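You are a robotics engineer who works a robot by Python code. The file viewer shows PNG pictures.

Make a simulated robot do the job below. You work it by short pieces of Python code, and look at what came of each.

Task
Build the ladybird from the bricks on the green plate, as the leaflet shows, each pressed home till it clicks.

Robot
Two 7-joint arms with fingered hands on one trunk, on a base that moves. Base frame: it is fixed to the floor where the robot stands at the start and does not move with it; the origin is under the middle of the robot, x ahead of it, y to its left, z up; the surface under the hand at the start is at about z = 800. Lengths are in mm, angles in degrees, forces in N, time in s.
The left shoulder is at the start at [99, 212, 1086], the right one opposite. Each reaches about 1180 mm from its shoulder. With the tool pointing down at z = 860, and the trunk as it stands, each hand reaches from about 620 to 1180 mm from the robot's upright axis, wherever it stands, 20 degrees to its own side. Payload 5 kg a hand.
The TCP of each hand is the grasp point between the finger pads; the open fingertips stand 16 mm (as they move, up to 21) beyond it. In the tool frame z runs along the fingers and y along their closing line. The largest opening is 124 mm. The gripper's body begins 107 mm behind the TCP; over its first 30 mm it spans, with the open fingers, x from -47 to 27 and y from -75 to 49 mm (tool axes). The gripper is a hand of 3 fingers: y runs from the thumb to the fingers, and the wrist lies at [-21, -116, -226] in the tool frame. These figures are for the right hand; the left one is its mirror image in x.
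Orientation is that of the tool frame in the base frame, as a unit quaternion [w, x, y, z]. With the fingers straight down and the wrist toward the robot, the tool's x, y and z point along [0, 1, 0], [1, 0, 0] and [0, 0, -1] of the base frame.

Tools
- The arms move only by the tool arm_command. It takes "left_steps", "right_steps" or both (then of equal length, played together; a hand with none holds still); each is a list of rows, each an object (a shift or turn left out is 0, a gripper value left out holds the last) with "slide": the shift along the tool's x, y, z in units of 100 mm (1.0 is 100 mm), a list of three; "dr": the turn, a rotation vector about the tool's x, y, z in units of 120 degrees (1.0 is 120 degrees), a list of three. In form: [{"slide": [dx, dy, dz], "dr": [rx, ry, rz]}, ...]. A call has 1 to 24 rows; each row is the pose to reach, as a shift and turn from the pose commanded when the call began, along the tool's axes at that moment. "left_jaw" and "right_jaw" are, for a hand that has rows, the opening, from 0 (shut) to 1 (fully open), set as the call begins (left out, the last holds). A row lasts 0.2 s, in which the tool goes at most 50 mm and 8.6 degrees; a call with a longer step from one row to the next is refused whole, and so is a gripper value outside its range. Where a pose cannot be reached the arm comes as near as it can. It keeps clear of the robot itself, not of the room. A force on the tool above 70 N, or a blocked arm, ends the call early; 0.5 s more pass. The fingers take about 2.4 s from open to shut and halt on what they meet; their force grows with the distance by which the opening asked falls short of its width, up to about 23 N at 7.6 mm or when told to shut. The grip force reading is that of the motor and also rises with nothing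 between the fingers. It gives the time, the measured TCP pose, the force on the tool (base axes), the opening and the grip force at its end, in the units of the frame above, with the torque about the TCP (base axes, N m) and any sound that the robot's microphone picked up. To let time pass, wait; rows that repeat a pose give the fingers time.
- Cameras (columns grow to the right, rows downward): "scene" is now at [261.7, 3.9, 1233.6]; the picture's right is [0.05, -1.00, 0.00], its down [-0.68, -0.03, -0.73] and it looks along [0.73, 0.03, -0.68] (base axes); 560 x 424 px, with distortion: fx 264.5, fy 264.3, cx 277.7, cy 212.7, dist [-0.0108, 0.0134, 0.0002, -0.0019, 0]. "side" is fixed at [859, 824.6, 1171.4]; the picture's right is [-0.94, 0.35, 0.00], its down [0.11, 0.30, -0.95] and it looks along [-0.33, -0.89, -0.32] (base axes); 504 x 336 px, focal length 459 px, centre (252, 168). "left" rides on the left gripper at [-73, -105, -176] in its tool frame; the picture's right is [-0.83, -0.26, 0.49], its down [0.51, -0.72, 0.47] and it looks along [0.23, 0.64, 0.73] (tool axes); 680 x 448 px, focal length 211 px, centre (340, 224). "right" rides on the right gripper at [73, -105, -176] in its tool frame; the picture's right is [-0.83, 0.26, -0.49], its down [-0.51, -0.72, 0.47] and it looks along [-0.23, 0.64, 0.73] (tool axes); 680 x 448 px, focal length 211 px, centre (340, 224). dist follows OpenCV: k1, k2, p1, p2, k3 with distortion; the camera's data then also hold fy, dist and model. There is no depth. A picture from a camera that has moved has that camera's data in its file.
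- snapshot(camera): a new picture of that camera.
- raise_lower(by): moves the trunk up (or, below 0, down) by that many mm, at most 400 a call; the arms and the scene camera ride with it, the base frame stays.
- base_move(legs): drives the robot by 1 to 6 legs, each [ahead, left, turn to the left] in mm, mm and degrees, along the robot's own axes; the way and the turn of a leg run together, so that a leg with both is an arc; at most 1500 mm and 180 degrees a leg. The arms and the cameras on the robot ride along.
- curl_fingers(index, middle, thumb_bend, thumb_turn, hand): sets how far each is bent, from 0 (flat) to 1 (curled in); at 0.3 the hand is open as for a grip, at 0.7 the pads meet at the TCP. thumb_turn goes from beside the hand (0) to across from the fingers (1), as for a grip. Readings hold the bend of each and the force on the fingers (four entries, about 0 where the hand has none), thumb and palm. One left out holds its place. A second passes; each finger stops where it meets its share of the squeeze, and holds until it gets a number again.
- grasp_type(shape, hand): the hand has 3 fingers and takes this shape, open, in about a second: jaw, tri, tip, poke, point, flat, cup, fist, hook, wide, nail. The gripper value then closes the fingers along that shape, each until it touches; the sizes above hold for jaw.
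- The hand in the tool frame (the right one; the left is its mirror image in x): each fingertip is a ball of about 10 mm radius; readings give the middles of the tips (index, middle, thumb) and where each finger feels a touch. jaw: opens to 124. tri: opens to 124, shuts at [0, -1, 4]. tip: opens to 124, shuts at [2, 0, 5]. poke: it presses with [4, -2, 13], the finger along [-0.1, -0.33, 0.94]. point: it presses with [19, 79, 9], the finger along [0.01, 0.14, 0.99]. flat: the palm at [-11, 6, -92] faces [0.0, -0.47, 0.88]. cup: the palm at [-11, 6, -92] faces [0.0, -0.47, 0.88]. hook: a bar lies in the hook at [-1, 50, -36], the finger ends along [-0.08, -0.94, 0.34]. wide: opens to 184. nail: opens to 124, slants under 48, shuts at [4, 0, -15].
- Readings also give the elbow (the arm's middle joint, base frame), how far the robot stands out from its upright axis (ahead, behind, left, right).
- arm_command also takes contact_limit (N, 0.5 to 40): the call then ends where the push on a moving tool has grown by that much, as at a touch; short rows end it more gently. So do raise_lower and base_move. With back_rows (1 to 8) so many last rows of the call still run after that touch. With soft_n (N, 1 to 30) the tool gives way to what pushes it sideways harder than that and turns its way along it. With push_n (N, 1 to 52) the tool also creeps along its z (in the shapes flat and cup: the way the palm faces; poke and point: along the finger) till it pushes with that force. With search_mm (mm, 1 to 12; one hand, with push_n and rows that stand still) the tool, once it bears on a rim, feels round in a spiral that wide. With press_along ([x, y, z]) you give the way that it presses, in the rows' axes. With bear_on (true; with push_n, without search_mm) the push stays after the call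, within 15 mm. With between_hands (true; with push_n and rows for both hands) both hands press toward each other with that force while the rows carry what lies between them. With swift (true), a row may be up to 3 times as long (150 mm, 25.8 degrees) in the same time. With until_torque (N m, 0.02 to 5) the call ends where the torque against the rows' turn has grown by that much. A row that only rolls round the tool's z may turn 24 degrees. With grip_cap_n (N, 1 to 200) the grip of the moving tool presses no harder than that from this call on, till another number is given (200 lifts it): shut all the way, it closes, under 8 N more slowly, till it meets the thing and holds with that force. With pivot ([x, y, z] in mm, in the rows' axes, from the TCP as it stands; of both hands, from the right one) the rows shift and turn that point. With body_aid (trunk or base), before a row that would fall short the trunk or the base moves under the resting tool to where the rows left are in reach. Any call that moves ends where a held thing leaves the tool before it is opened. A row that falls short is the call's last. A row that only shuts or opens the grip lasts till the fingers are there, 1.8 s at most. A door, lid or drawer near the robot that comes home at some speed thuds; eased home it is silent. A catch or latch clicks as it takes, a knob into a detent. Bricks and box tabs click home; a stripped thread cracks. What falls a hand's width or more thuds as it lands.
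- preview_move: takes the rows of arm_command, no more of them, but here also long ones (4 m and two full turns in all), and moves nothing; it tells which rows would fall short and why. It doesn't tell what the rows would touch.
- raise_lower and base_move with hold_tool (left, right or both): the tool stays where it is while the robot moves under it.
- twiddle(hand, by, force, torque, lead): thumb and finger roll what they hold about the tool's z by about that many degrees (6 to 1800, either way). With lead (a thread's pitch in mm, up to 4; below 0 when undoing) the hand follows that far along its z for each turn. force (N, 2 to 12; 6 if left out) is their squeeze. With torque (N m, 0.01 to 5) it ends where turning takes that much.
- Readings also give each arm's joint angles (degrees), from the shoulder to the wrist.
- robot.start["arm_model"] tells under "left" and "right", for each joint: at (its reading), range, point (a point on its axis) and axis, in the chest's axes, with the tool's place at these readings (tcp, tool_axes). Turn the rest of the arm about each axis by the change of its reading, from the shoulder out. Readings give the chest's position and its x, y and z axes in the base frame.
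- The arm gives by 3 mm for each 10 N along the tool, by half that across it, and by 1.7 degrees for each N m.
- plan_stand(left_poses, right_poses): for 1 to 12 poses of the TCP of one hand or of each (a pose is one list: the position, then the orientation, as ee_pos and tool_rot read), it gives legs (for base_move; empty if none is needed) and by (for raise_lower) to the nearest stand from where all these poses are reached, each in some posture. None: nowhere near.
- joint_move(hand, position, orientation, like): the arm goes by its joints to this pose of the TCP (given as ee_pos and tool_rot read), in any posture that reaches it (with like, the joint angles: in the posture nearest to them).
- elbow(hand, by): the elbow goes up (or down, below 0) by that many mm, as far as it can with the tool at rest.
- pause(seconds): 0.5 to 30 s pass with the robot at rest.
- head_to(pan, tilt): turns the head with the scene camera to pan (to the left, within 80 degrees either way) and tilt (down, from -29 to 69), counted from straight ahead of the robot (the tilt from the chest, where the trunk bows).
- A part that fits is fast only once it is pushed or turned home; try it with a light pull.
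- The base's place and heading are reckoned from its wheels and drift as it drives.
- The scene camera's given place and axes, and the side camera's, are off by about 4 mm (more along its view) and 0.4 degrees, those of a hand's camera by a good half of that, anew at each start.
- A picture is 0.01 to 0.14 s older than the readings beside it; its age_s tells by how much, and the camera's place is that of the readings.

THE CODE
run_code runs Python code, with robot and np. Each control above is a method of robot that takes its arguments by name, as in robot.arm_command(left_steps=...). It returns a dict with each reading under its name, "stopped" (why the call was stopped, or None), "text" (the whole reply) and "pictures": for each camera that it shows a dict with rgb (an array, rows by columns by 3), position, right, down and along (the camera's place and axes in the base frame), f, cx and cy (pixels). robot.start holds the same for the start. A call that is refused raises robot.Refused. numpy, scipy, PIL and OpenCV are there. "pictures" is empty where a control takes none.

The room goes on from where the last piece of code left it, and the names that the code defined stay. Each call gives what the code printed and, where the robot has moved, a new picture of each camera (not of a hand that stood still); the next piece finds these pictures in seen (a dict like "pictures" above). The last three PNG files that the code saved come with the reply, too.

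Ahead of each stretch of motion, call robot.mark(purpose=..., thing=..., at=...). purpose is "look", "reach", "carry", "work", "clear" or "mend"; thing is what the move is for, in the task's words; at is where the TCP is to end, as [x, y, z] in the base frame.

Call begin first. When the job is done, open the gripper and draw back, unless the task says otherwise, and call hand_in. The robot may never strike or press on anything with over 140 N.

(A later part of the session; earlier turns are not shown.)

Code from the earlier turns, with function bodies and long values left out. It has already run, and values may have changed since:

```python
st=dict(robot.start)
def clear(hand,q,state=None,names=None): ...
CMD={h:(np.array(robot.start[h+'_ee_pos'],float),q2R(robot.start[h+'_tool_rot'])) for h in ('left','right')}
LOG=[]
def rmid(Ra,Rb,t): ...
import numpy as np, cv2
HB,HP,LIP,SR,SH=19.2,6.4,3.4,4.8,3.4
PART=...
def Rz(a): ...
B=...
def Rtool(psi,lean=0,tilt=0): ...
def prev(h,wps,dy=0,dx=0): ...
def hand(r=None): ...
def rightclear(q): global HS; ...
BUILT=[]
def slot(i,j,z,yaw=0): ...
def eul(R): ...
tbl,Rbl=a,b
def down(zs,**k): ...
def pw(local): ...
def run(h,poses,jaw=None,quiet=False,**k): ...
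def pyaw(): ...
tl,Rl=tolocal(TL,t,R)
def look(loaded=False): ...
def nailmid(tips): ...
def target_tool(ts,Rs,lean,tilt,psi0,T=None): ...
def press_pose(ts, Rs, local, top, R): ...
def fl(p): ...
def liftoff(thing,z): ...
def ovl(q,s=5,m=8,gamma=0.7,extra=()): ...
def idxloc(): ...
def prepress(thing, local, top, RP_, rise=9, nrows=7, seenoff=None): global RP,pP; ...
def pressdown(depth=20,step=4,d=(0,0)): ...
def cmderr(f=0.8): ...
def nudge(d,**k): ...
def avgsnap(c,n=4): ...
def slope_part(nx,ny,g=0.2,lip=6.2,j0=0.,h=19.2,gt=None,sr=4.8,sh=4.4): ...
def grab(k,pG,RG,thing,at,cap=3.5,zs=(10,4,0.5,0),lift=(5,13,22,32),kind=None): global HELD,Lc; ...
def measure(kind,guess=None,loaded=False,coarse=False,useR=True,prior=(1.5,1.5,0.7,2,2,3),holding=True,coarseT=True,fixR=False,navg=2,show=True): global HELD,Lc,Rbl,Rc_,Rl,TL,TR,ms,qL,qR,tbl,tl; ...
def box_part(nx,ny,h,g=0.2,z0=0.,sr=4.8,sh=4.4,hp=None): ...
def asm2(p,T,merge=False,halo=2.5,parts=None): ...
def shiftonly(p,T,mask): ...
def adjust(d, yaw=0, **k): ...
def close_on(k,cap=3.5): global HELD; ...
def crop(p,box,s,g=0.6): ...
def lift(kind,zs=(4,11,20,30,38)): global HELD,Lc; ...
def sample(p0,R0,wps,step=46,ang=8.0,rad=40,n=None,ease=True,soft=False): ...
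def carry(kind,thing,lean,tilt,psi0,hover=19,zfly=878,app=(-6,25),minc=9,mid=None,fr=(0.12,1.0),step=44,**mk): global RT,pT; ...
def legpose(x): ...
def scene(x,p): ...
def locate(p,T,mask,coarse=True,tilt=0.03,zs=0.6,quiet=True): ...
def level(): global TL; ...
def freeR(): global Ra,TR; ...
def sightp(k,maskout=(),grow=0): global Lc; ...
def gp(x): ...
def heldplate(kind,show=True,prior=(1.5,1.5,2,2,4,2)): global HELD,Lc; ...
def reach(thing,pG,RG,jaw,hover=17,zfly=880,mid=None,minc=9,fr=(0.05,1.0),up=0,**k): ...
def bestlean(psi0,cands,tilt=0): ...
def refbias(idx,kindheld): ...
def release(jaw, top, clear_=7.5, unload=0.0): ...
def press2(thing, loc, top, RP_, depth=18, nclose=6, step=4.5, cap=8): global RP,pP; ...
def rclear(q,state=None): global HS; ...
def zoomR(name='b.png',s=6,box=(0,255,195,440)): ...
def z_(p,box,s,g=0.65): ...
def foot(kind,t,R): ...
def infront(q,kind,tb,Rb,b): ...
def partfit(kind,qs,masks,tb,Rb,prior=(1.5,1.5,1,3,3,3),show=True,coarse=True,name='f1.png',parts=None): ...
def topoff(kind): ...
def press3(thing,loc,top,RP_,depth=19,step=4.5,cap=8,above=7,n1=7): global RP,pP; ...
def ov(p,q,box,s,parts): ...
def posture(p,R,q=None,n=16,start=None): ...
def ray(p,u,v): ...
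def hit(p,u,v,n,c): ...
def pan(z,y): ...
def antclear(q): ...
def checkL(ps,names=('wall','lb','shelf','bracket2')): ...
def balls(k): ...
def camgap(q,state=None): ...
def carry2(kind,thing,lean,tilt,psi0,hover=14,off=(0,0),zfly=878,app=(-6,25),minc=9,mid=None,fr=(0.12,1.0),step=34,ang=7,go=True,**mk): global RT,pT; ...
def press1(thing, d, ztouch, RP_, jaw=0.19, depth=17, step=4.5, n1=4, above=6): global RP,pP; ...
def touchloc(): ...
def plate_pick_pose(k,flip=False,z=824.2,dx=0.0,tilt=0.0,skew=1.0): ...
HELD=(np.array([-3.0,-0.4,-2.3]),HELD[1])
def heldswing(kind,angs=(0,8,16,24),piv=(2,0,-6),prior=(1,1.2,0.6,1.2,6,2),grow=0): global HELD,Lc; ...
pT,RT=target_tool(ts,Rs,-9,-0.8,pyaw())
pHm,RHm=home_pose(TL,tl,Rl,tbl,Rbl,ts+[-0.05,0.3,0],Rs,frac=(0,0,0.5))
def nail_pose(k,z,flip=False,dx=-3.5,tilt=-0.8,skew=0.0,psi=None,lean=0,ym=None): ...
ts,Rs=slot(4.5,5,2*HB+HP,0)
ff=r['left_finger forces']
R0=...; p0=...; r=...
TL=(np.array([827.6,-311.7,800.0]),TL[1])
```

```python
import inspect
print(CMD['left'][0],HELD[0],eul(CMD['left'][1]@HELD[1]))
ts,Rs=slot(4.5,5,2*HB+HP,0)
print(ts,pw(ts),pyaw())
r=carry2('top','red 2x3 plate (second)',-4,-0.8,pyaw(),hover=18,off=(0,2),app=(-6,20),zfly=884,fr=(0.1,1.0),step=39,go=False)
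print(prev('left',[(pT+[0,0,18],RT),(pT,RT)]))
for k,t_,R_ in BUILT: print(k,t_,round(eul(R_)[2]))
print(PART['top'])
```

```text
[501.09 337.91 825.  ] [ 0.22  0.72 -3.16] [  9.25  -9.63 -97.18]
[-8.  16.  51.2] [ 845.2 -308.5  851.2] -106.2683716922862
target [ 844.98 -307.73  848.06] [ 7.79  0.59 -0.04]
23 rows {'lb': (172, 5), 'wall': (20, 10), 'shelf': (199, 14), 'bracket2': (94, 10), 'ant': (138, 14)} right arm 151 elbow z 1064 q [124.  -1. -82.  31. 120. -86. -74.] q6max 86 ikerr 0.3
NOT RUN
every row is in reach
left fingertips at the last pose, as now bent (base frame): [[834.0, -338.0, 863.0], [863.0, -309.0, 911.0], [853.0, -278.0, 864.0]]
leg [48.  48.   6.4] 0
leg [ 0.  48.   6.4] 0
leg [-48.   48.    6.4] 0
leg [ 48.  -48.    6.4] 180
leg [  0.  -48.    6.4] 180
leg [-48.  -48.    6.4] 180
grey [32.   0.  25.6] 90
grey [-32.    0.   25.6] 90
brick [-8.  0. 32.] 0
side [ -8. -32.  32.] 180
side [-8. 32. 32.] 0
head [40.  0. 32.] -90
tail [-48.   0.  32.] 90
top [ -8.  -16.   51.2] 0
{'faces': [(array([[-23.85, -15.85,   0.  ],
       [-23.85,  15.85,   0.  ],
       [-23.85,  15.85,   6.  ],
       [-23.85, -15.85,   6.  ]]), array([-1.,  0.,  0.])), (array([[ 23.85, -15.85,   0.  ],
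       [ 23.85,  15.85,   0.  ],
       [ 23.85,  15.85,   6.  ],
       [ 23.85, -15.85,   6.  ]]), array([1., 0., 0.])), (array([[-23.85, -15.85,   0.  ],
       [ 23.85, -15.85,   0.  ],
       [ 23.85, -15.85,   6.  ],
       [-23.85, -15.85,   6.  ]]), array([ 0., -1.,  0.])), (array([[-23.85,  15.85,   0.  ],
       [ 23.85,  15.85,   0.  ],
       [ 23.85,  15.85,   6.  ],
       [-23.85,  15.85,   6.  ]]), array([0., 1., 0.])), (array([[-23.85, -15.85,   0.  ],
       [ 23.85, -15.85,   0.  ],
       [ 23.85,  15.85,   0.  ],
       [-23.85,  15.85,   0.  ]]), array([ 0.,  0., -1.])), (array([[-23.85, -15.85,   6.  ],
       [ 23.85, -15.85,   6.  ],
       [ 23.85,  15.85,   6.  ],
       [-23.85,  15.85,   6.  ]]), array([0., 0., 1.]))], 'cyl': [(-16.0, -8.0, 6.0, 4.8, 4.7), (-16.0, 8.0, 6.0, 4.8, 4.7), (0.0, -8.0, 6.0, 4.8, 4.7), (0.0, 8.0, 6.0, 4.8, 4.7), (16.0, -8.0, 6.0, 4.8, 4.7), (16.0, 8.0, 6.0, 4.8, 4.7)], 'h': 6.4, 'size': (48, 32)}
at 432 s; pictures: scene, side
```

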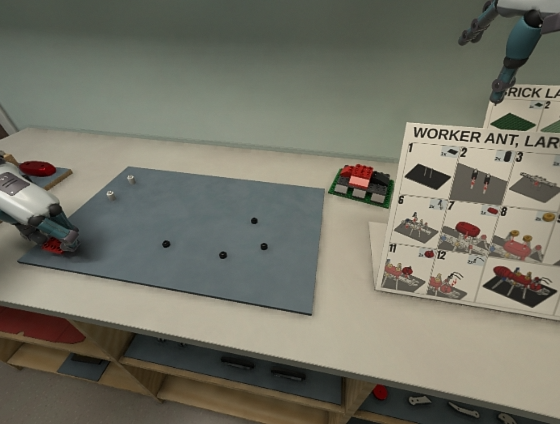

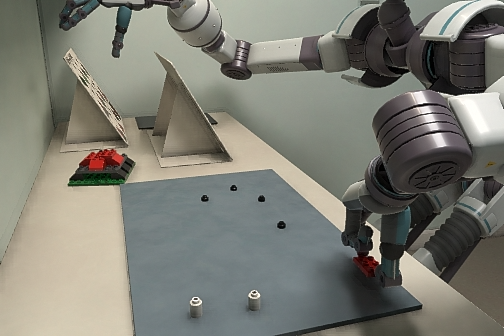

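```python
r=carry2('top','red 2x3 plate (second)',-4,-0.8,pyaw(),hover=18,off=(0,2),app=(-6,20),zfly=884,fr=(0.1,1.0),step=39,navg=3,coarse=True,prior=(1.5,1.5,1,5,2,2))
```

```text
target [ 844.98 -307.73  848.06] [ 7.79  0.59 -0.04]
23 rows {'lb': (172, 5), 'wall': (20, 10), 'shelf': (199, 14), 'bracket2': (94, 10), 'ant': (138, 14)} right arm 151 elbow z 1064 q [124.  -1. -82.  31. 120. -86. -74.] q6max 86 ikerr 0.3
t 436.8 left p [ 844.7 -309.4  863.6] err [-2.2  -1.11 -2.46] rot err [-0.3  -0.25 -0.05] F [-0.9, 0.9, -0.4] M [-0.01, -0.01, -0.04] w 40.8 g 3.7 
   q [124.3, -0.6, -83.4, 32.1, 120.8, -84.9, -74.1] elb [524.5, 3.7, 1073.1] stopped None ["left joints allow a turn about the tool's z of: [0.0, -190.0]"]
  tips [-4.7, 29.7, -15.9] [-2.3, -31.3, -15.8] touch [[2.4, 24.4, -5.8], None, [2.7, -24.2, -5.8]] ff [2.2, 0.0, 0.1, 0.1, 2.2, 0.0] meanF None
   plate [ 828.08 -311.21  800.32] yaw -106.41 tilt [-0.03  0.11] rms 6.5
   right: plate slid [-0.15 -0.06  0.02] rms 5.8
part offset [ 1.15  0.58 15.85] rot [10.09 -0.34 -1.52] +- [0.06 0.07 0.1  0.44 0.25 0.19] rms 8.0 | tcp [ 1.27  0.08 12.94]
  top offset [ 1.1  -0.54 15.75]
at 437 s; pictures: scene, left, side, f1.png
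```

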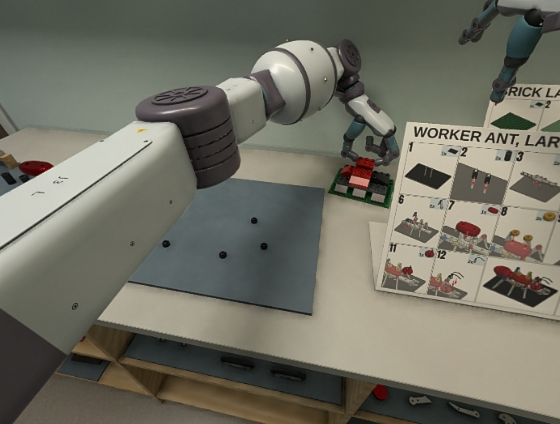

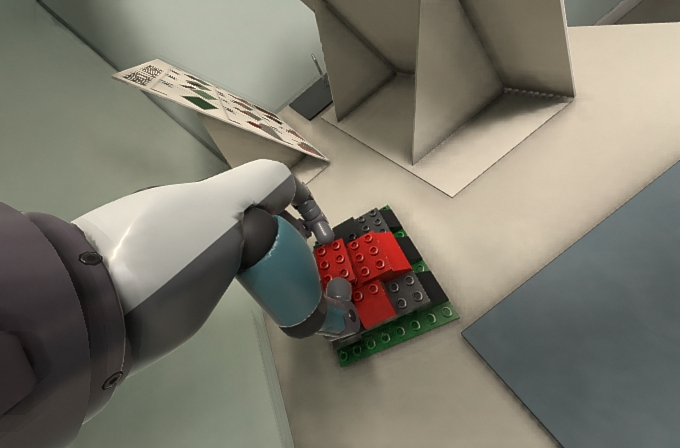

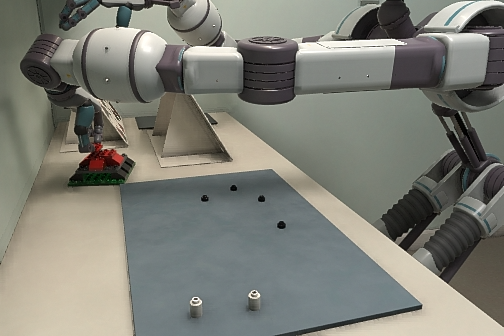

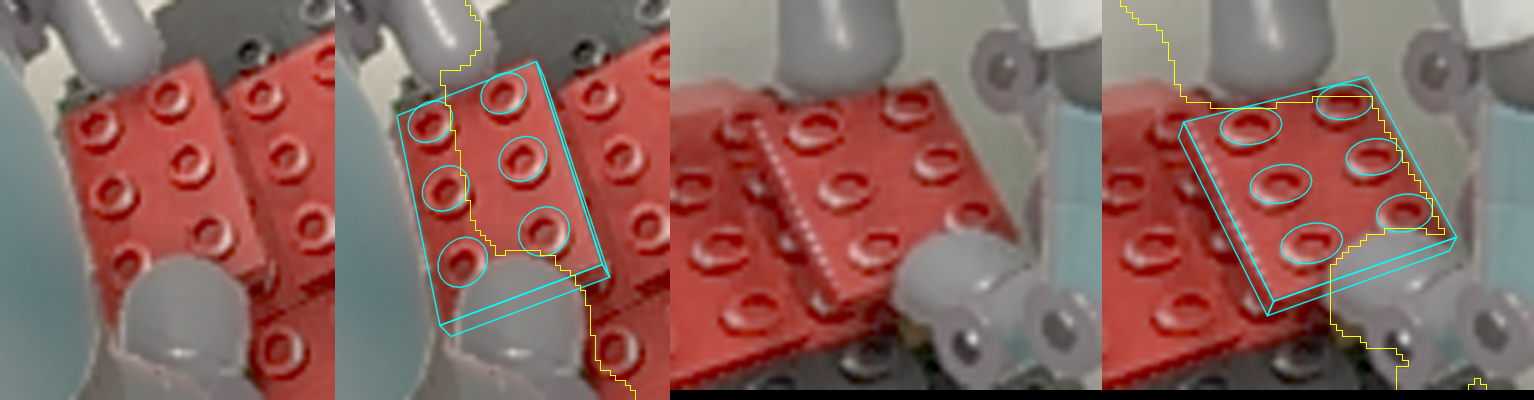

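```python
def pivot_home(piv=(2.5,0,-5.8),dy=0.2,dx=0):
    global pHm,RHm
    P=tl+Rl@np.array(piv); pv=Rbl.T@(P-tbl); e=eul(Rbl@Rs.T)
    dR=Rz(-e[2]); Pt=ts+Rs@pv+[dx,dy,0]
    t2=Pt+dR@(tl-P); pc,Rc=CMD['left']; Rw=Rz(pyaw())
    pHm=pc+Rw@(t2-tl); RHm=dR@Rc
    print('pivot in part',pv,'move',t2-tl)
pivot_home()
r=down([11,8.5,7.6])
measure('top',navg=3,prior=(1.5,1.5,1,5,2,2)); topoff('top'); pivot_home()
```

```text
pivot in part [0.02 2.82 2.26] move [ -1.13   0.07 -16.31]
t 437.7 left p [ 846.8 -309.1  855.4] err [-0.48 -1.87 -1.95] rot err [-0.13 -0.27 -0.06] F [-0.5, -0.1, -0.2] M [-0.04, 0.01, -0.03] w 40.8 g 4.3 
   q [124.3, 0.0, -85.8, 32.9, 122.8, -82.9, -73.6] elb [523.0, 7.1, 1072.9] stopped None ["left joints allow a turn about the tool's z of: [10.0, -190.0]"]
  tips [-4.7, 29.7, -15.9] [-2.3, -31.3, -15.8] touch [[4.0, 24.0, -5.4], None, [3.4, -24.2, -6.2]] ff [2.2, 0.1, 0.0, 0.1, 2.2, 0.0] meanF None
  above home [-0.48 -1.87  5.65]
   plate [ 827.77 -312.29  800.11] yaw -106.26 tilt [-0.06  0.13] rms 6.5
   right: plate slid [0.05 0.04 0.02] rms 5.8
part offset [-0.83  2.01  7.3 ] rot [10.96 -0.28  0.08] +- [0.06 0.06 0.1  0.48 0.24 0.18] rms 8.0 | tcp [-0.71  1.4   4.3 ]
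  top offset [-0.86  0.79  7.18]
pivot in part [0.02 2.72 2.15] move [ 0.84 -1.35 -7.78]
at 438 s; pictures: scene, left, side, f1.png
```

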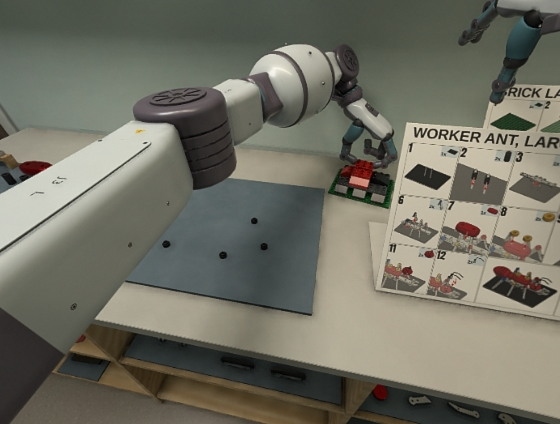

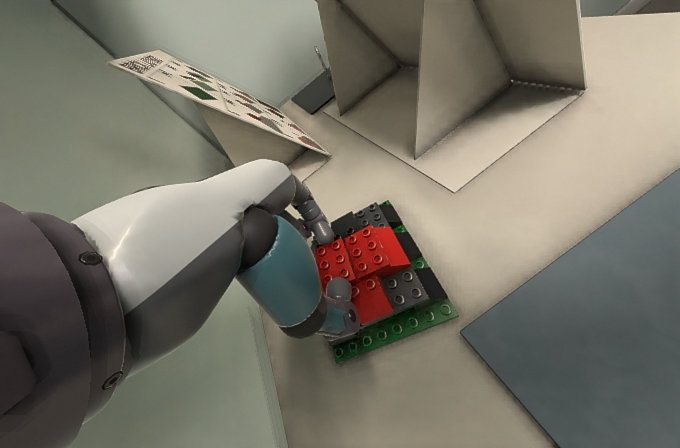

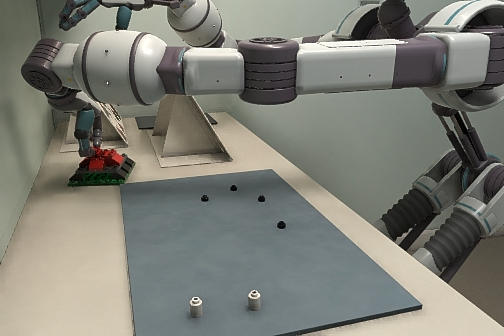

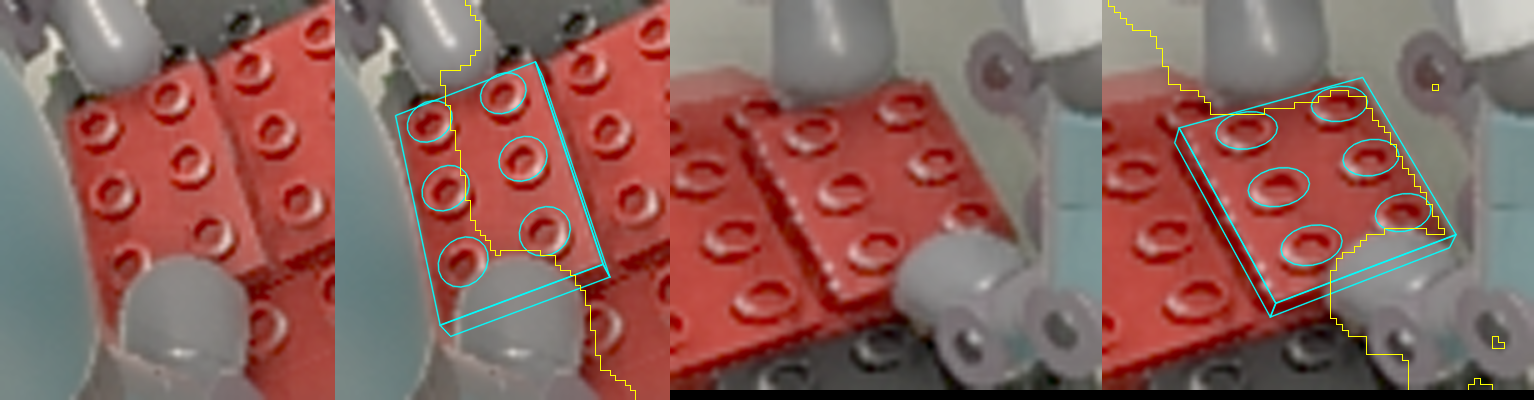

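```python
r=nudge([0.75,-1.25,0]); 
measure('top',navg=3,prior=(1.5,1.5,1,5,2,2)); topoff('top'); pivot_home()
```

```text
t 438.1 left p [ 845.8 -307.8  855.3] err [-0.07 -0.2  -2.05] rot err [-0.02 -0.29 -0.06] F [0.7, 0.7, 0.1] M [-0.03, 0.04, 0.0] w 40.8 g 3.7 
   q [124.3, 0.3, -85.8, 33.5, 122.7, -82.7, -73.3] elb [524.4, 8.4, 1076.6] stopped None ["left joints allow a turn about the tool's z of: [10.0, -190.0]"]
   plate [ 828.13 -311.5   800.2 ] yaw -106.28 tilt [-0.04  0.11] rms 6.5
   right: plate slid [ 0.    0.04 -0.04] rms 5.8
part offset [-0.43  0.74  7.25] rot [9.62 0.09 0.31] +- [0.06 0.06 0.1  0.41 0.24 0.17] rms 8.0 | tcp [-0.18  0.4   4.51]
  top offset [-0.42 -0.33  7.16]
pivot in part [0.16 2.98 2.42] move [ 0.43 -0.09 -7.71]
at 438 s; pictures: scene, side, f1.png
```

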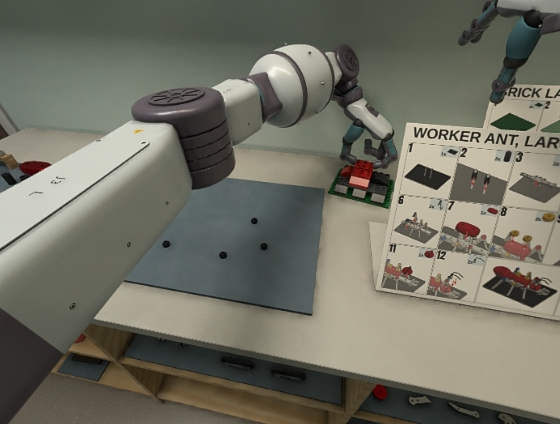

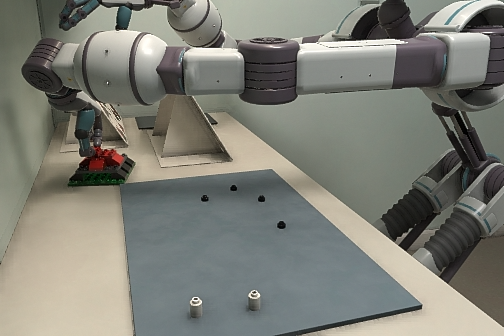

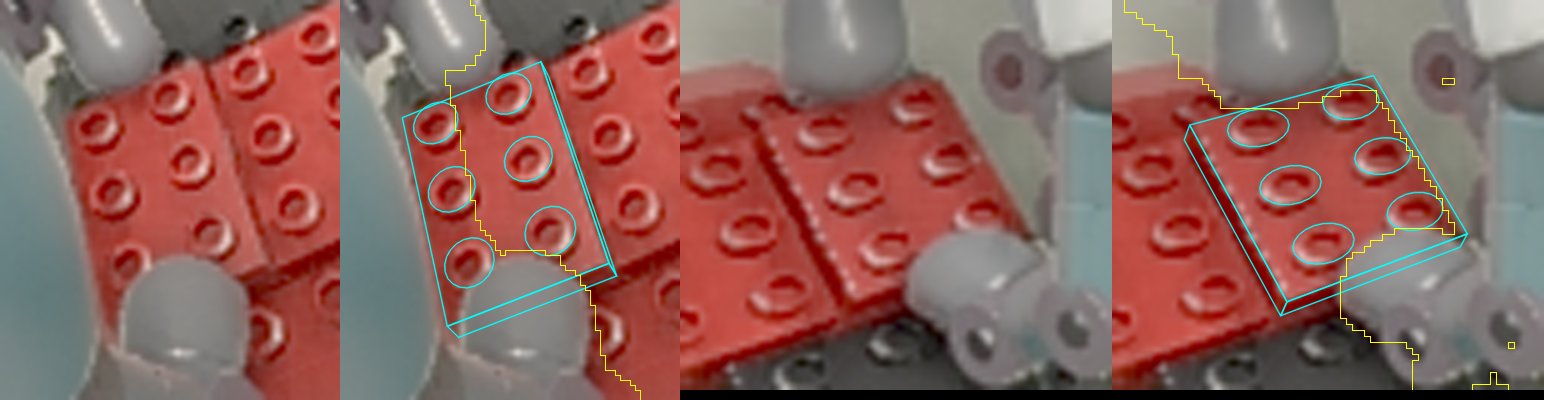

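```python
pHm[:2]=CMD['left'][0][:2]+(Rz(pyaw())@np.array([0.45,-0.2,0]))[:2]; RHm=CMD['left'][1]
r=down([6.4,5.0,3.8,3.0])
measure('top',navg=3,prior=(1.5,1.5,1,6,2,2),coarse=True); topoff('top'); touchloc()
```

```text
t 439.0 left p [ 844.8 -309.1  853.1] err [-0.75 -1.13  0.46] rot err [-0.13 -0.27 -0.06] F [0.4, 0.1, -0.1] M [0.01, 0.0, -0.03] w 40.9 g 3.6 
   q [124.0, 0.1, -85.8, 33.2, 122.6, -82.6, -73.5] elb [526.0, 7.4, 1070.2] stopped None ["left joints allow a turn about the tool's z of: [10.0, -190.0]"]
  tips [-4.7, 29.7, -15.9] [-2.3, -31.3, -15.8] touch [[0.8, 23.9, -7.1], None, [2.3, -24.1, -6.8]] ff [2.9, 0.1, 0.0, 0.0, 2.9, 0.0] meanF None
  above home [-0.75 -1.13  3.46]
   plate [ 827.74 -311.75  800.71] yaw -106.22 tilt [-0.03  0.07] rms 6.6
   right: plate slid [-0.08  0.03  0.03] rms 5.8
part offset [0.13 0.06 3.87] rot [ 1.75 -0.14 -0.54] +- [0.06 0.07 0.1  0.43 0.25 0.18] rms 8.0 | tcp [0.4  0.44 0.79]
  top offset [ 0.11 -0.14  3.86]
   index touches at [24.2  2.   8.2]
   thumb touches at [-23.8   2.9   7.1]
at 439 s; pictures: scene, left, side, f1.png
```

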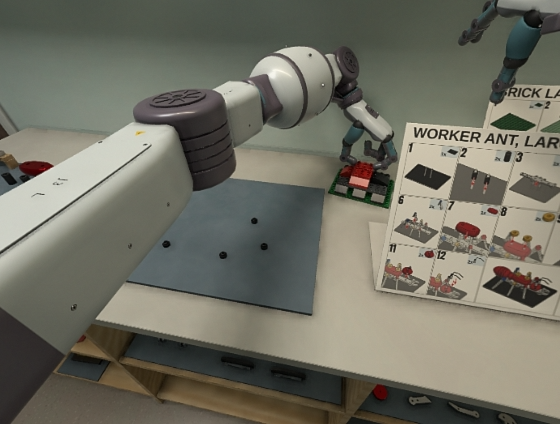

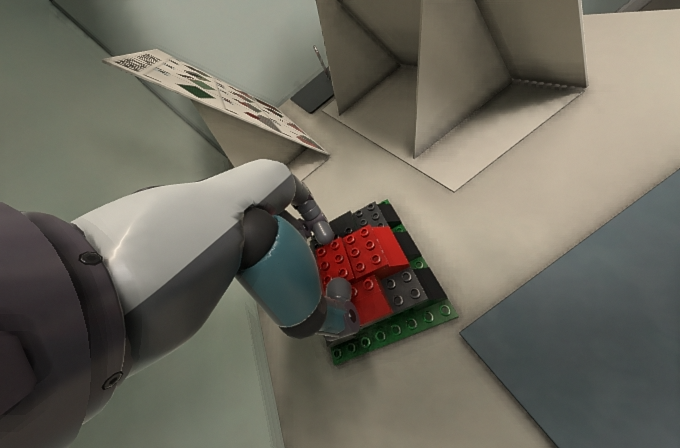

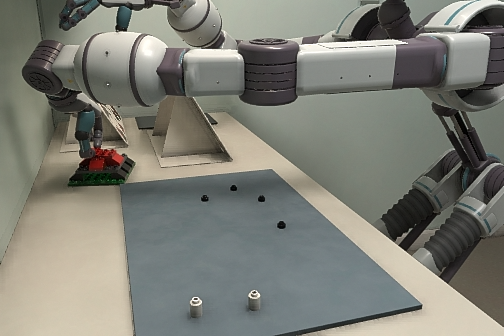

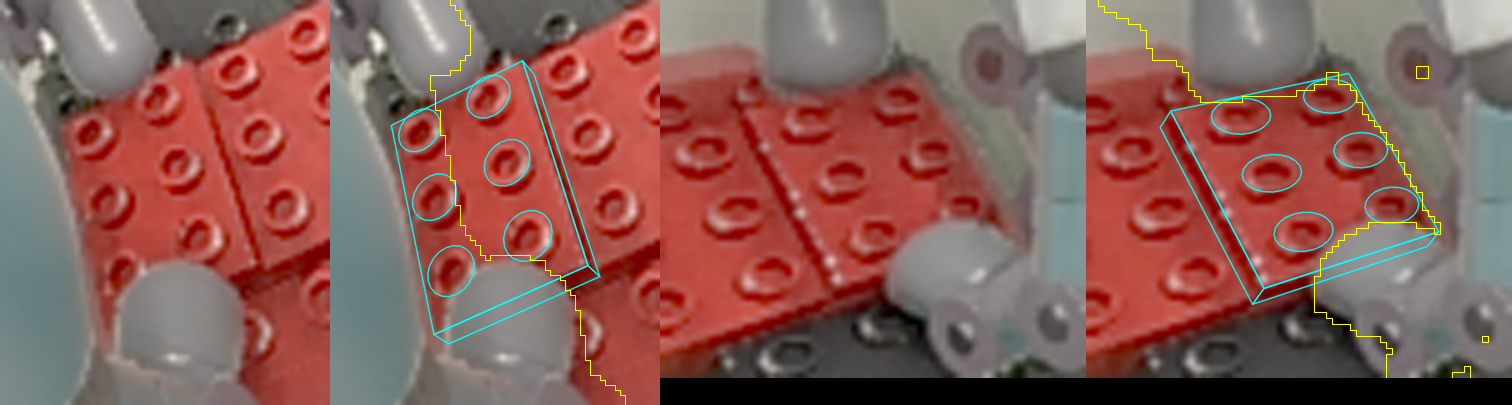

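```python
p0,R0=CMD['left']
robot.mark(purpose='clear',thing='red 2x3 plate (second)',at=fl(p0+[0,0,18]))
r=run('left',[(p0,R0),(p0,R0),(p0+[0,0,2],R0),(p0+[0,0,9],R0),(p0+[0,0,18],R0)],jaw=0.372); hand(r)
measure('top',guess=(ts+[0,0,3.6],Rs),holding=False,navg=3); topoff('top')
```

```text
t 441.0 left p [ 846.2 -310.7  870.6] err [ 0.65 -2.73 -0.04] rot err [-0.26 -0.37  0.06] F [-0.7, -1.2, -0.6] M [-0.01, -0.01, -0.01] w 46.0 g 0.0 
   q [125.0, 0.3, -85.0, 33.6, 122.3, -83.4, -72.6] elb [520.2, 7.8, 1083.3] stopped None ["left joints allow a turn about the tool's z of: [10.0, -190.0]"]
  tips [-3.1, 33.3, -13.1] [-1.3, -34.5, -15.4] touch None ff [0.0, 0.1, 0.0, 0.0, 0.0, 0.0] meanF None
   plate [ 828.67 -311.91  799.94] yaw -106.17 tilt [-0.03  0.14] rms 6.4
   right: plate slid [0.16 0.02 0.02] rms 5.7
part offset [0.14 0.02 3.71] rot [ 0.84 -0.16  0.12] +- [0.04 0.05 0.07 0.29 0.2  0.13] rms 7.6 | tcp [ 0.98  0.12 19.27]
  top offset [ 0.12 -0.08  3.71]
at 441 s; pictures: scene, left, side, f1.png
```

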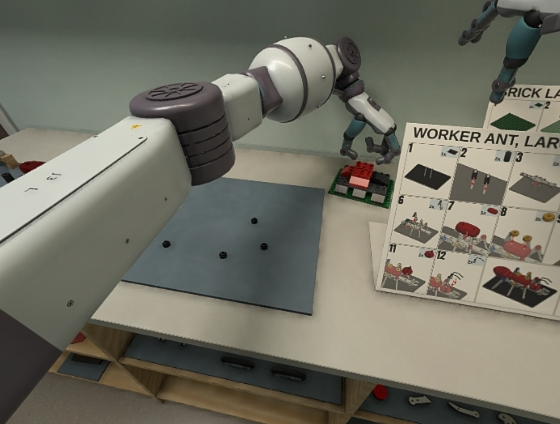

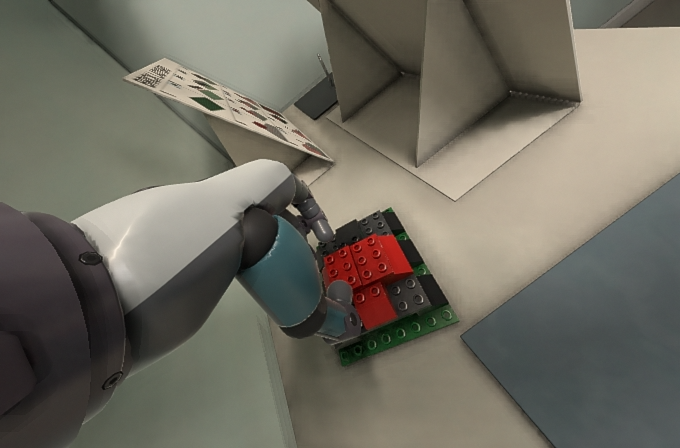

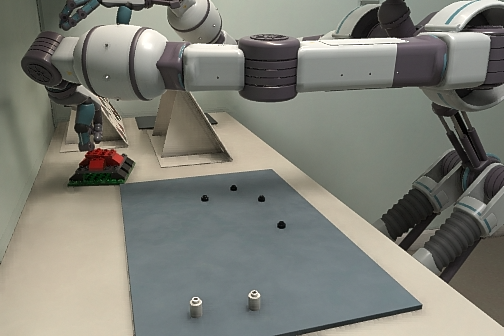

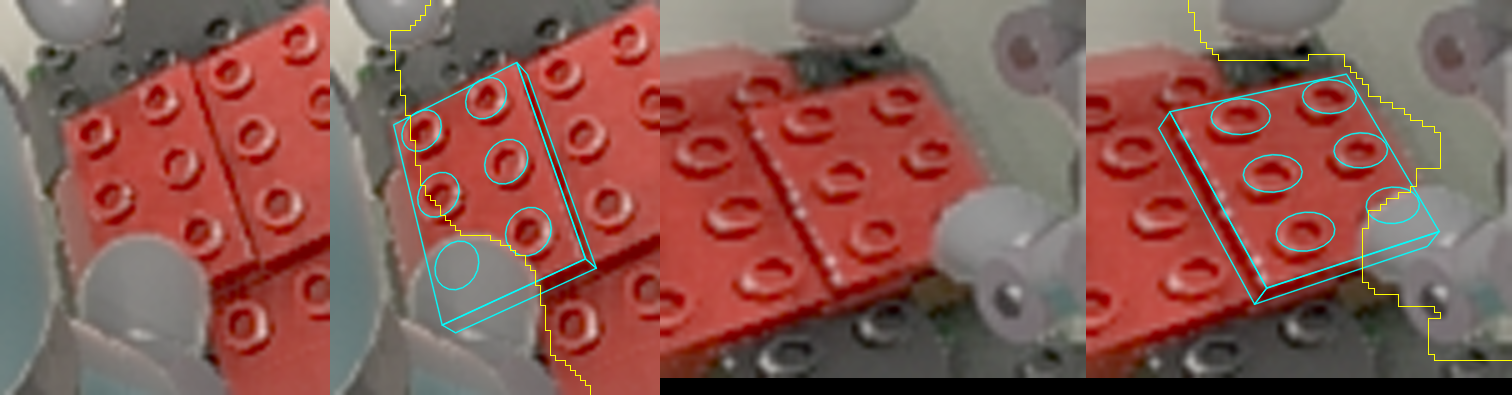

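```python
p0,R0=CMD['left']
RP=Rtool(pyaw(),-2,-0.8)
err=(TL[0]+TL[1]@tl)-p0
pP=pw(ts+np.array([1,3.5,0]))-np.r_[err[:2],0]; z0=TL[0][2]+ts[2]-err[2]
print(pP,z0,p0,err)
ps=[(np.r_[p0[:2]+(pP-p0)[:2]*f,p0[2]-2*f],rmid(R0,RP,f)) for f in (0.2,0.5,0.8,1,1)]
print(checkL(ps+[(np.r_[pP[:2],z0-10],RP)]))
robot.mark(purpose='work',thing='red 2x3 plate (second)',at=fl(np.r_[pP[:2],z0+5]))
r=run('left',ps,jaw=0,grip_cap_n=14); hand(r)
measure('top',guess=(ts+[0,0,3.6],Rs),holding=False,navg=1)
```

```text
[ 848.83 -309.1   851.14] 851.3627190742405 [ 845.55 -307.97  870.64] [ 0.52 -1.52 -0.22]
6 rows {'lb': (172, 5), 'wall': (25, 10), 'shelf': (208, 14), 'bracket2': (138, 14), 'ant': (142, 14)} right arm 149 elbow z 1066 q [123.   1. -85.  34. 121. -81. -75.] q6max 84 ikerr 0.0
25
t 442.5 left p [ 848.4 -310.6  868.2] err [-0.43 -1.5  -0.44] rot err [ 0.08  0.19 -0.14] F [0.1, -0.2, 0.0] M [-0.01, 0.0, -0.01] w 13.9 g 0.2 
   q [124.8, 0.4, -84.8, 34.2, 121.6, -82.5, -73.5] elb [523.9, 9.8, 1077.3] stopped None ["left joints allow a turn about the tool's z of: [10.0, -190.0]"]
  tips [-6.1, 12.4, -13.8] [-3.0, -20.6, -15.3] touch None ff [0.1, 0.1, 0.1, 0.0, 0.1, 0.0] meanF None
   plate [ 827.3  -311.66  799.91] yaw -106.36 tilt [0.02 0.13] rms 6.8
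   right: plate slid [-0.06  0.03  0.03] rms 5.7
part offset [-0.08  0.57  4.18] rot [ 4.28  0.66 -0.02] +- [0.07 0.07 0.13 0.53 0.29 0.19] rms 8.5 | tcp [ 0.87  3.99 17.06]
at 443 s; pictures: scene, left, side, f1.png
```

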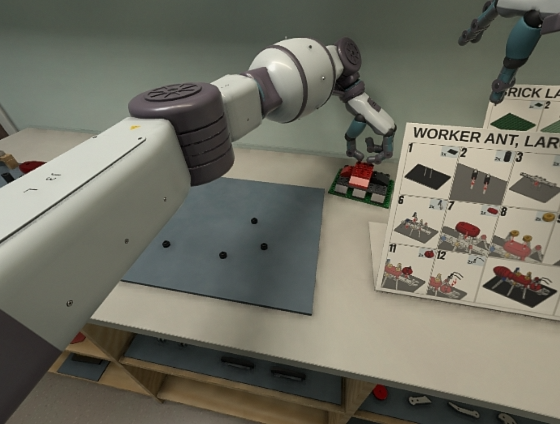

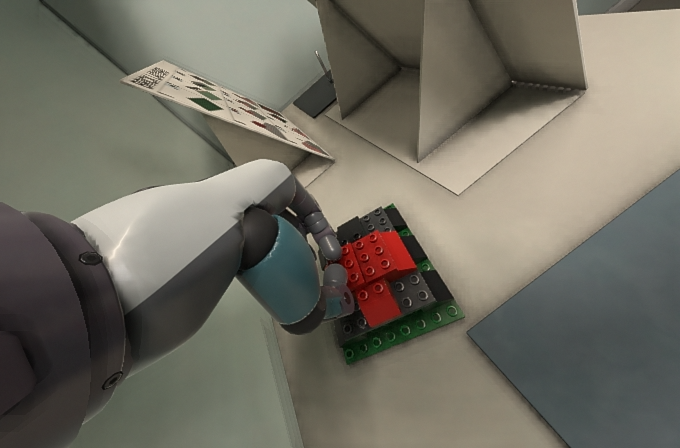

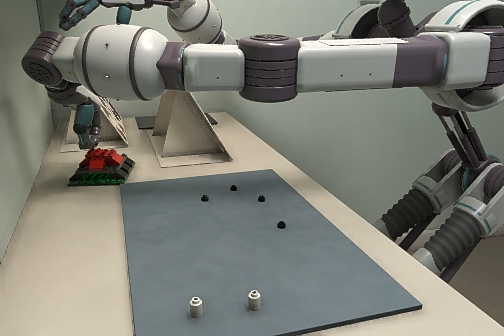

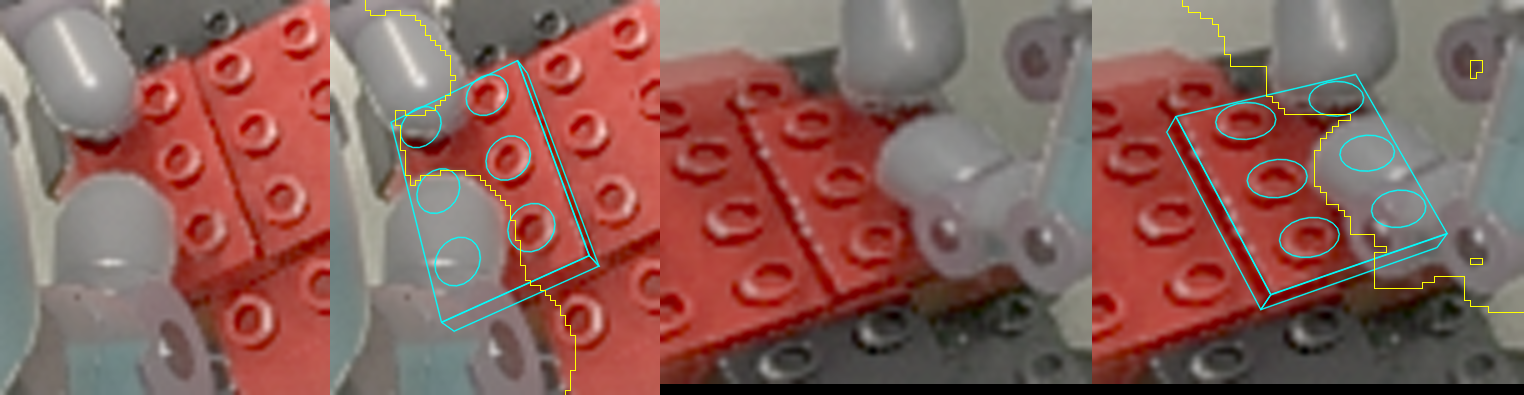

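```python
L_=look(); print(L_['tips'])
ps=[(np.r_[pP[:2],z0+z],RP) for z in (14,11,8,4.5,1,-2.5,-6,-9.5)]
r=run('left',ps); hand(r)
```

```text
[[-6.1, 12.4, -13.8], [13.2, -4.1, -56.5], [-3.0, -20.6, -15.3]]
t 444.6 left p [ 848.9 -309.2  854.4] err [ 0.07 -0.1  12.54] rot err [-0.19 -0.12  0.09] F [5.4, 0.3, 22.9] M [0.02, 0.16, 0.08] w 0.0 g 14.0 
   q [123.5, 0.7, -84.1, 34.5, 120.6, -81.5, -74.0] elb [522.6, 14.0, 1070.4] stopped None ["left joints allow a turn about the tool's z of: [10.0, -190.0]", 'heard: click']
  tips [-8.6, 5.3, -16.3] [-1.5, -9.5, -18.7] touch None ff [0.0, 0.0, 0.1, 0.0, 0.0, 0.0] meanF None
at 445 s; pictures: scene, left, side
```

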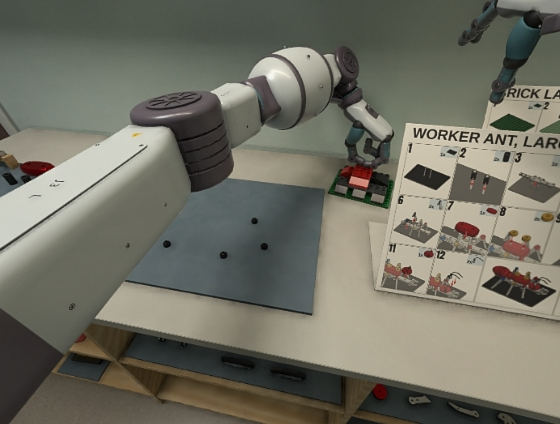

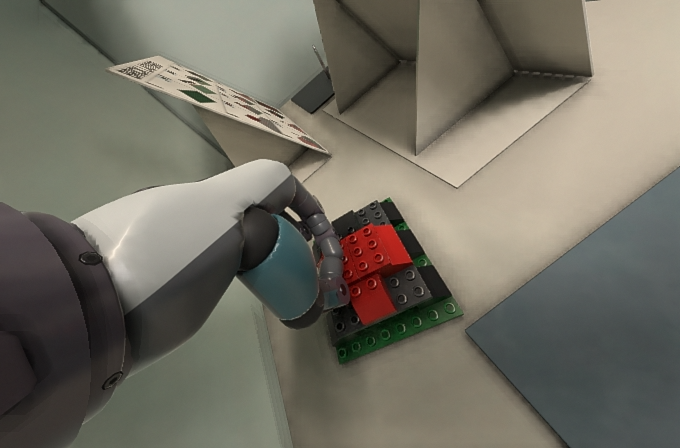

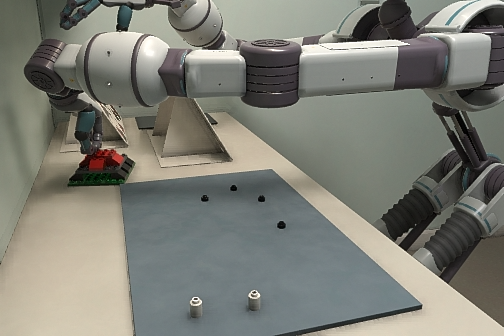

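```python
BUILT.append(('top',ts.copy(),Rs.copy())); print(len(BUILT))
print(PART['eye']['cyl'],PART['spot']['cyl'],PART['head']['faces'][:7])
```

```text
15
[(0, 0, 0, 7.7, 19.2), (0, 0, 19.2, 4.8, 4.4)] [(0, 0, 0, 7.7, 6.4), (0, 0, 6.4, 4.8, 4.4)] [(array([[-15.95, -23.95,   0.  ],
       [-15.95,  23.6 ,   0.  ],
       [-15.95,  23.6 ,   6.3 ],
       [-15.95,  -7.85,  18.45],
       [-15.95, -23.95,  18.45]]), array([-1.,  0.,  0.])), (array([[ 15.95, -23.95,   0.  ],
       [ 15.95,  23.6 ,   0.  ],
       [ 15.95,  23.6 ,   6.3 ],
       [ 15.95,  -7.85,  18.45],
       [ 15.95, -23.95,  18.45]]), array([1., 0., 0.])), (array([[-15.95, -23.95,   0.  ],
       [-15.95,  23.6 ,   0.  ],
       [ 15.95,  23.6 ,   0.  ],
       [ 15.95, -23.95,   0.  ]]), array([ 0.,  0., -1.])), (array([[-15.95,  23.6 ,   0.  ],
       [-15.95,  23.6 ,   6.3 ],
       [ 15.95,  23.6 ,   6.3 ],
       [ 15.95,  23.6 ,   0.  ]]), array([ 0.,  1., -0.])), (array([[-15.95,  23.6 ,   6.3 ],
       [-15.95,  12.59,  10.55],
       [ 15.95,  12.59,  10.55],
       [ 15.95,  23.6 ,   6.3 ]]), array([0.  , 0.36, 0.93])), (array([[-15.95,  -7.85,  18.45],
       [-15.95, -23.95,  18.45],
       [ 15.95, -23.95,  18.45],
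       [ 15.95,  -7.85,  18.45]]), array([0., 0., 1.])), (array([[-15.95, -23.95,  18.45],
       [-15.95, -23.95,   0.  ],
       [ 15.95, -23.95,   0.  ],
       [ 15.95, -23.95,  18.45]]), array([ 0., -1., -0.]))]
at 445 s; pictures: none, as the robot has not moved
```

```python
qcur=np.array(st['left_joint angles'])
def test(p,R):
    q,e=posture(p,R,q=qcur.copy()); c=clear('left',q,None,('wall','lb','shelf','bracket2')); c['ant']=antclear(q)
    return f"q {q.round(0)} err {e:.1f} "+' '.join(f'{k}:{v[0]}' for k,v in c.items())+f' R:{rightclear(q):.0f}'
for nm,(i,j,z),hs in [('eyeF',(8.5,5.5,HB+HP+19),(-15,-25,-35,0)),('eyeN',(8.5,2.5,HB+HP+19),(0,20,35,45)),
    ('s35',(3.5,5.5,2*HB+2*HP),(-45,45)),('s55',(5.5,5.5,2*HB+2*HP),(-45,45)),('s32',(3.5,2.5,2*HB+2*HP),(-45,45)),('s52',(5.5,2.5,2*HB+2*HP),(-45,45))]:
    t_,_=slot(i,j,z)
    for h in hs:
        print(nm,t_,pw(t_),h,test(pw(t_),Rtool(pyaw()+h,0,0)))
for k in ['eye1','eye2','spot1','spot2','spot3','spot4']:
    for h in (-60,-85,-106,-130):
        print(k,B[k],h,test(np.r_[B[k][1:3],825],Rtool(h,0,0)))
print(robot.start['arm_model']['left'])
```

```text
eyeF [56. 24. 51.] [ 834.55 -372.15  850.91] -15 q [125. -19. -84.   4. 121. -94. -97.] err 9.1 lb:113 wall:29 shelf:216 bracket2:216 ant:42 R:115
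eyeF [56. 24. 51.] [ 834.55 -372.15  850.91] -25 q [ 125.  -19.  -86.    5.  122.  -99. -104.] err 25.9 lb:121 wall:31 shelf:215 bracket2:221 ant:38 R:106
eyeF [56. 24. 51.] [ 834.55 -372.15  850.91] -35 q [ 126.  -20.  -85.    4.  119. -104. -113.] err 40.3 lb:129 wall:35 shelf:212 bracket2:230 ant:28 R:95
eyeF [56. 24. 51.] [ 834.55 -372.15  850.91] 0 q [124.  -4. -85.  34. 119. -78. -72.] err 0.0 lb:108 wall:46 shelf:222 bracket2:162 ant:89 R:123
eyeN [ 56. -24.  51.] [ 788.5  -358.64  850.91] 0 q [123.   5. -86.  54. 118. -73. -63.] err 0.0 lb:121 wall:93 shelf:223 bracket2:178 ant:87 R:123
eyeN [ 56. -24.  51.] [ 788.5  -358.64  850.91] 20 q [125.  11. -91.  65. 112. -58. -38.] err 0.2 lb:121 wall:133 shelf:216 bracket2:193 ant:45 R:125
eyeN [ 56. -24.  51.] [ 788.5  -358.64  850.91] 35 q [129.  13. -96.  73. 104. -49. -16.] err 0.0 lb:124 wall:146 shelf:191 bracket2:194 ant:15 R:124
eyeN [ 56. -24.  51.] [ 788.5  -358.64  850.91] 45 q [ 132.   14. -101.   76.   98.  -45.    1.] err 0.0 lb:126 wall:145 shelf:169 bracket2:210 ant:1 R:123
s35 [-24.   24.   57.6] [ 857.08 -295.39  857.51] -45 q [ 126.  -16.  -84.    5.  115. -112. -125.] err 48.3 lb:210 wall:16 shelf:202 bracket2:182 ant:77 R:150
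s35 [-24.   24.   57.6] [ 857.08 -295.39  857.51] 45 q [129.  15. -97.  66. 104. -50. -14.] err 0.0 lb:191 wall:80 shelf:188 bracket2:157 ant:80 R:172
s55 [ 8.  24.  57.6] [ 848.07 -326.1   857.51] -45 q [ 126.  -18.  -84.    4.  116. -111. -123.] err 49.7 lb:181 wall:25 shelf:202 bracket2:205 ant:54 R:121
s55 [ 8.  24.  57.6] [ 848.07 -326.1   857.51] 45 q [130.  13. -98.  66. 103. -49. -11.] err 0.0 lb:160 wall:88 shelf:185 bracket2:168 ant:58 R:150
s32 [-24.  -24.   57.6] [ 811.03 -281.87  857.51] -45 q [ 126.  -16.  -86.    4.  116. -113. -125.] err 4.7 lb:212 wall:17 shelf:210 bracket2:185 ant:73 R:150
s32 [-24.  -24.   57.6] [ 811.03 -281.87  857.51] 45 q [131.  20. -99.  77. 100. -47.  -6.] err 0.0 lb:203 wall:127 shelf:177 bracket2:195 ant:59 R:190
s52 [  8.  -24.   57.6] [ 802.01 -312.58  857.51] -45 q [ 126.  -18.  -86.    5.  116. -112. -123.] err 7.3 lb:182 wall:26 shelf:210 bracket2:209 ant:50 R:120
s52 [  8.  -24.   57.6] [ 802.01 -312.58  857.51] 45 q [ 132.   18. -100.   77.   99.  -47.   -3.] err 0.0 lb:173 wall:134 shelf:172 bracket2:201 ant:30 R:164
eye1 ['eye', 750.9512151781158, 327.3518496234571, 0] -60 q [119.  66. -85.  75. 118. -67. -58.] err 0.0 lb:798 wall:220 shelf:240 bracket2:225 ant:599 R:736
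eye1 ['eye', 750.9512151781158, 327.3518496234571, 0] -85 q [119.  59. -82.  63. 123. -84. -83.] err 0.0 lb:779 wall:210 shelf:243 bracket2:225 ant:590 R:728
eye1 ['eye', 750.9512151781158, 327.3518496234571, 0] -106 q [ 120.   53.  -83.   54.  122.  -99. -102.] err 0.0 lb:757 wall:168 shelf:243 bracket2:225 ant:587 R:703
eye1 ['eye', 750.9512151781158, 327.3518496234571, 0] -130 q [ 121.   46.  -85.   46.  116. -112. -125.] err 0.0 lb:733 wall:128 shelf:241 bracket2:207 ant:580 R:669
eye2 ['eye', 675.9975770337771, 338.9106780742232, 0] -60 q [119.  76. -85.  87. 118. -64. -56.] err 0.0 lb:818 wall:295 shelf:237 bracket2:263 ant:594 R:736
eye2 ['eye', 675.9975770337771, 338.9106780742232, 0] -85 q [117.  69. -82.  77. 124. -81. -80.] err 0.0 lb:806 wall:286 shelf:241 bracket2:251 ant:585 R:729
eye2 ['eye', 675.9975770337771, 338.9106780742232, 0] -106 q [118.  64. -82.  70. 123. -95. -98.] err 0.0 lb:792 wall:244 shelf:242 bracket2:242 ant:584 R:728
eye2 ['eye', 675.9975770337771, 338.9106780742232, 0] -130 q [ 119.   58.  -84.   66.  119. -108. -118.] err 0.0 lb:776 wall:204 shelf:242 bracket2:218 ant:587 R:730
spot1 ['spot', 645.0331350900464, -43.23909808387234, 0] -60 q [128.  56. -98. 114.  91. -47.  -3.] err 0.0 lb:442 wall:305 shelf:226 bracket2:294 ant:218 R:388
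spot1 ['spot', 645.0331350900464, -43.23909808387234, 0] -85 q [122.  53. -89. 105. 109. -58. -39.] err 0.0 lb:436 wall:296 shelf:239 bracket2:273 ant:208 R:388
spot1 ['spot', 645.0331350900464, -43.23909808387234, 0] -106 q [119.  48. -85.  98. 117. -71. -61.] err 0.0 lb:436 wall:254 shelf:245 bracket2:232 ant:204 R:385
spot1 ['spot', 645.0331350900464, -43.23909808387234, 0] -130 q [119.  42. -84.  91. 121. -86. -82.] err 0.0 lb:441 wall:214 shelf:249 bracket2:193 ant:206 R:379
spot2 ['spot', 565.7016410552831, -81.16309799804054, 0] -60 q [ 130.   57. -100.  126.   81.  -47.   12.] err 0.0 lb:404 wall:383 shelf:224 bracket2:369 ant:162 R:358
spot2 ['spot', 565.7016410552831, -81.16309799804054, 0] -85 q [124.  55. -92. 118. 103. -53. -27.] err 0.0 lb:398 wall:373 shelf:235 bracket2:352 ant:155 R:356
spot2 ['spot', 565.7016410552831, -81.16309799804054, 0] -106 q [120.  51. -87. 112. 114. -65. -52.] err 0.0 lb:398 wall:331 shelf:244 bracket2:311 ant:155 R:352
spot2 ['spot', 565.7016410552831, -81.16309799804054, 0] -130 q [118.  45. -85. 105. 120. -79. -73.] err 0.0 lb:404 wall:291 shelf:249 bracket2:273 ant:160 R:344
spot3 ['spot', 531.4833547146285, -0.5039232775999468, 0] -60 q [128.  69. -98. 130.  86. -48.   2.] err 0.0 lb:484 wall:421 shelf:244 bracket2:404 ant:241 R:432
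spot3 ['spot', 531.4833547146285, -0.5039232775999468, 0] -85 q [122.  66. -90. 123. 106. -56. -35.] err 0.0 lb:479 wall:412 shelf:237 bracket2:386 ant:236 R:429
spot3 ['spot', 531.4833547146285, -0.5039232775999468, 0] -106 q [119.  61. -86. 117. 116. -67. -57.] err 0.0 lb:479 wall:370 shelf:243 bracket2:345 ant:237 R:424
spot3 ['spot', 531.4833547146285, -0.5039232775999468, 0] -130 q [118.  55. -84. 111. 121. -81. -77.] err 0.0 lb:484 wall:330 shelf:247 bracket2:307 ant:241 R:416
spot4 ['spot', 545.5, 131.9, 0] -60 q [124.  81. -93. 123. 101. -51. -23.] err 0.0 lb:617 wall:414 shelf:259 bracket2:390 ant:374 R:547
spot4 ['spot', 545.5, 131.9, 0] -85 q [119.  76. -87. 115. 116. -63. -53.] err 0.0 lb:611 wall:405 shelf:237 bracket2:372 ant:368 R:543
spot4 ['spot', 545.5, 131.9, 0] -106 q [117.  71. -84. 110. 121. -75. -72.] err 0.0 lb:611 wall:363 shelf:241 bracket2:331 ant:368 R:541
spot4 ['spot', 545.5, 131.9, 0] -130 q [117.  65. -83. 105. 123. -90. -90.] err 0.0 lb:617 wall:323 shelf:244 bracket2:293 ant:373 R:533
{'at': [99.78, 29.92, -18.61, 100.99, 38.67, -115.16, 23.9], 'range': [[-66.0, 170.0], [-23.0, 147.0], [-147.0, 147.0], [2.0, 144.0], [-164.0, 164.0], [-115.0, 115.0], [-172.0, 172.0]], 'point': [[20.0, 127.9, 0.0], [20.0, 211.7, 0.0], [142.6, 283.3, 21.1], [428.5, 440.4, 105.0], [434.9, 404.3, 246.1], [384.8, 294.2, 520.9], [437.5, 294.2, 505.0]], 'axis': [[0.0, -1.0, 0.0], [-0.1699, 0.0, 0.9855], [-0.8541, -0.4988, -0.1473], [0.5201, -0.8214, -0.2341], [0.1669, 0.3666, -0.9153], [-0.1174, -0.9143, -0.3876], [-0.957, 0.0, 0.29]], 'slides': [False, False, False, False, False, False, False], 'tcp': [611.3, 272.9, 407.1], 'tool_axes': [[-0.0001, 1.0, -0.0002], [0.8075, 0.0002, 0.5898], [0.5898, -0.0001, -0.8075]]}
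at 445 s; pictures: none, as the robot has not moved
```

```python
print(type(LOG),len(LOG)); print(LOG[-1].keys() if isinstance(LOG[-1],dict) else LOG[-1])
for r_ in LOG:
    try:
        tp=r_.get('left_fingertips')
        if tp and tp[2][2]<-8:
            print(round(r_['time'],1),np.round(r_['left_ee_pos'],1),'w',r_.get('left_opening',r_.get('left_width')),'g',r_.get('left_grip_force'),tp[0],tp[2],r_.get('left_touch'),r_.get('left_contact_force'))
    except Exception as e: print('err',e); break
```

```text
<class 'list'> 276
dict_keys(['stopped', 'text', 't', 'left_ee_pos', 'left_tool_rot', 'left_contact_force', 'left_moment', 'left_grip_width', 'left_grasp_force', 'left_shape', 'left_bend', 'left_finger forces', 'left_fingertips', 'left_joint angles', 'left_elbow', 'right_ee_pos', 'right_tool_rot', 'right_contact_force', 'right_moment', 'right_grip_width', 'right_grasp_force', 'right_shape', 'right_bend', 'right_finger forces', 'right_fingertips', 'right_joint angles', 'right_elbow', "left joints allow a turn about the tool's z of", 'trunk travel left (down, up)', 'robot x, y, heading', 'stands out', 'chest position', 'chest axes', 'head pan, tilt', 'heard', 'pictures'])
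err 'time'
at 445 s; pictures: none, as the robot has not moved
```

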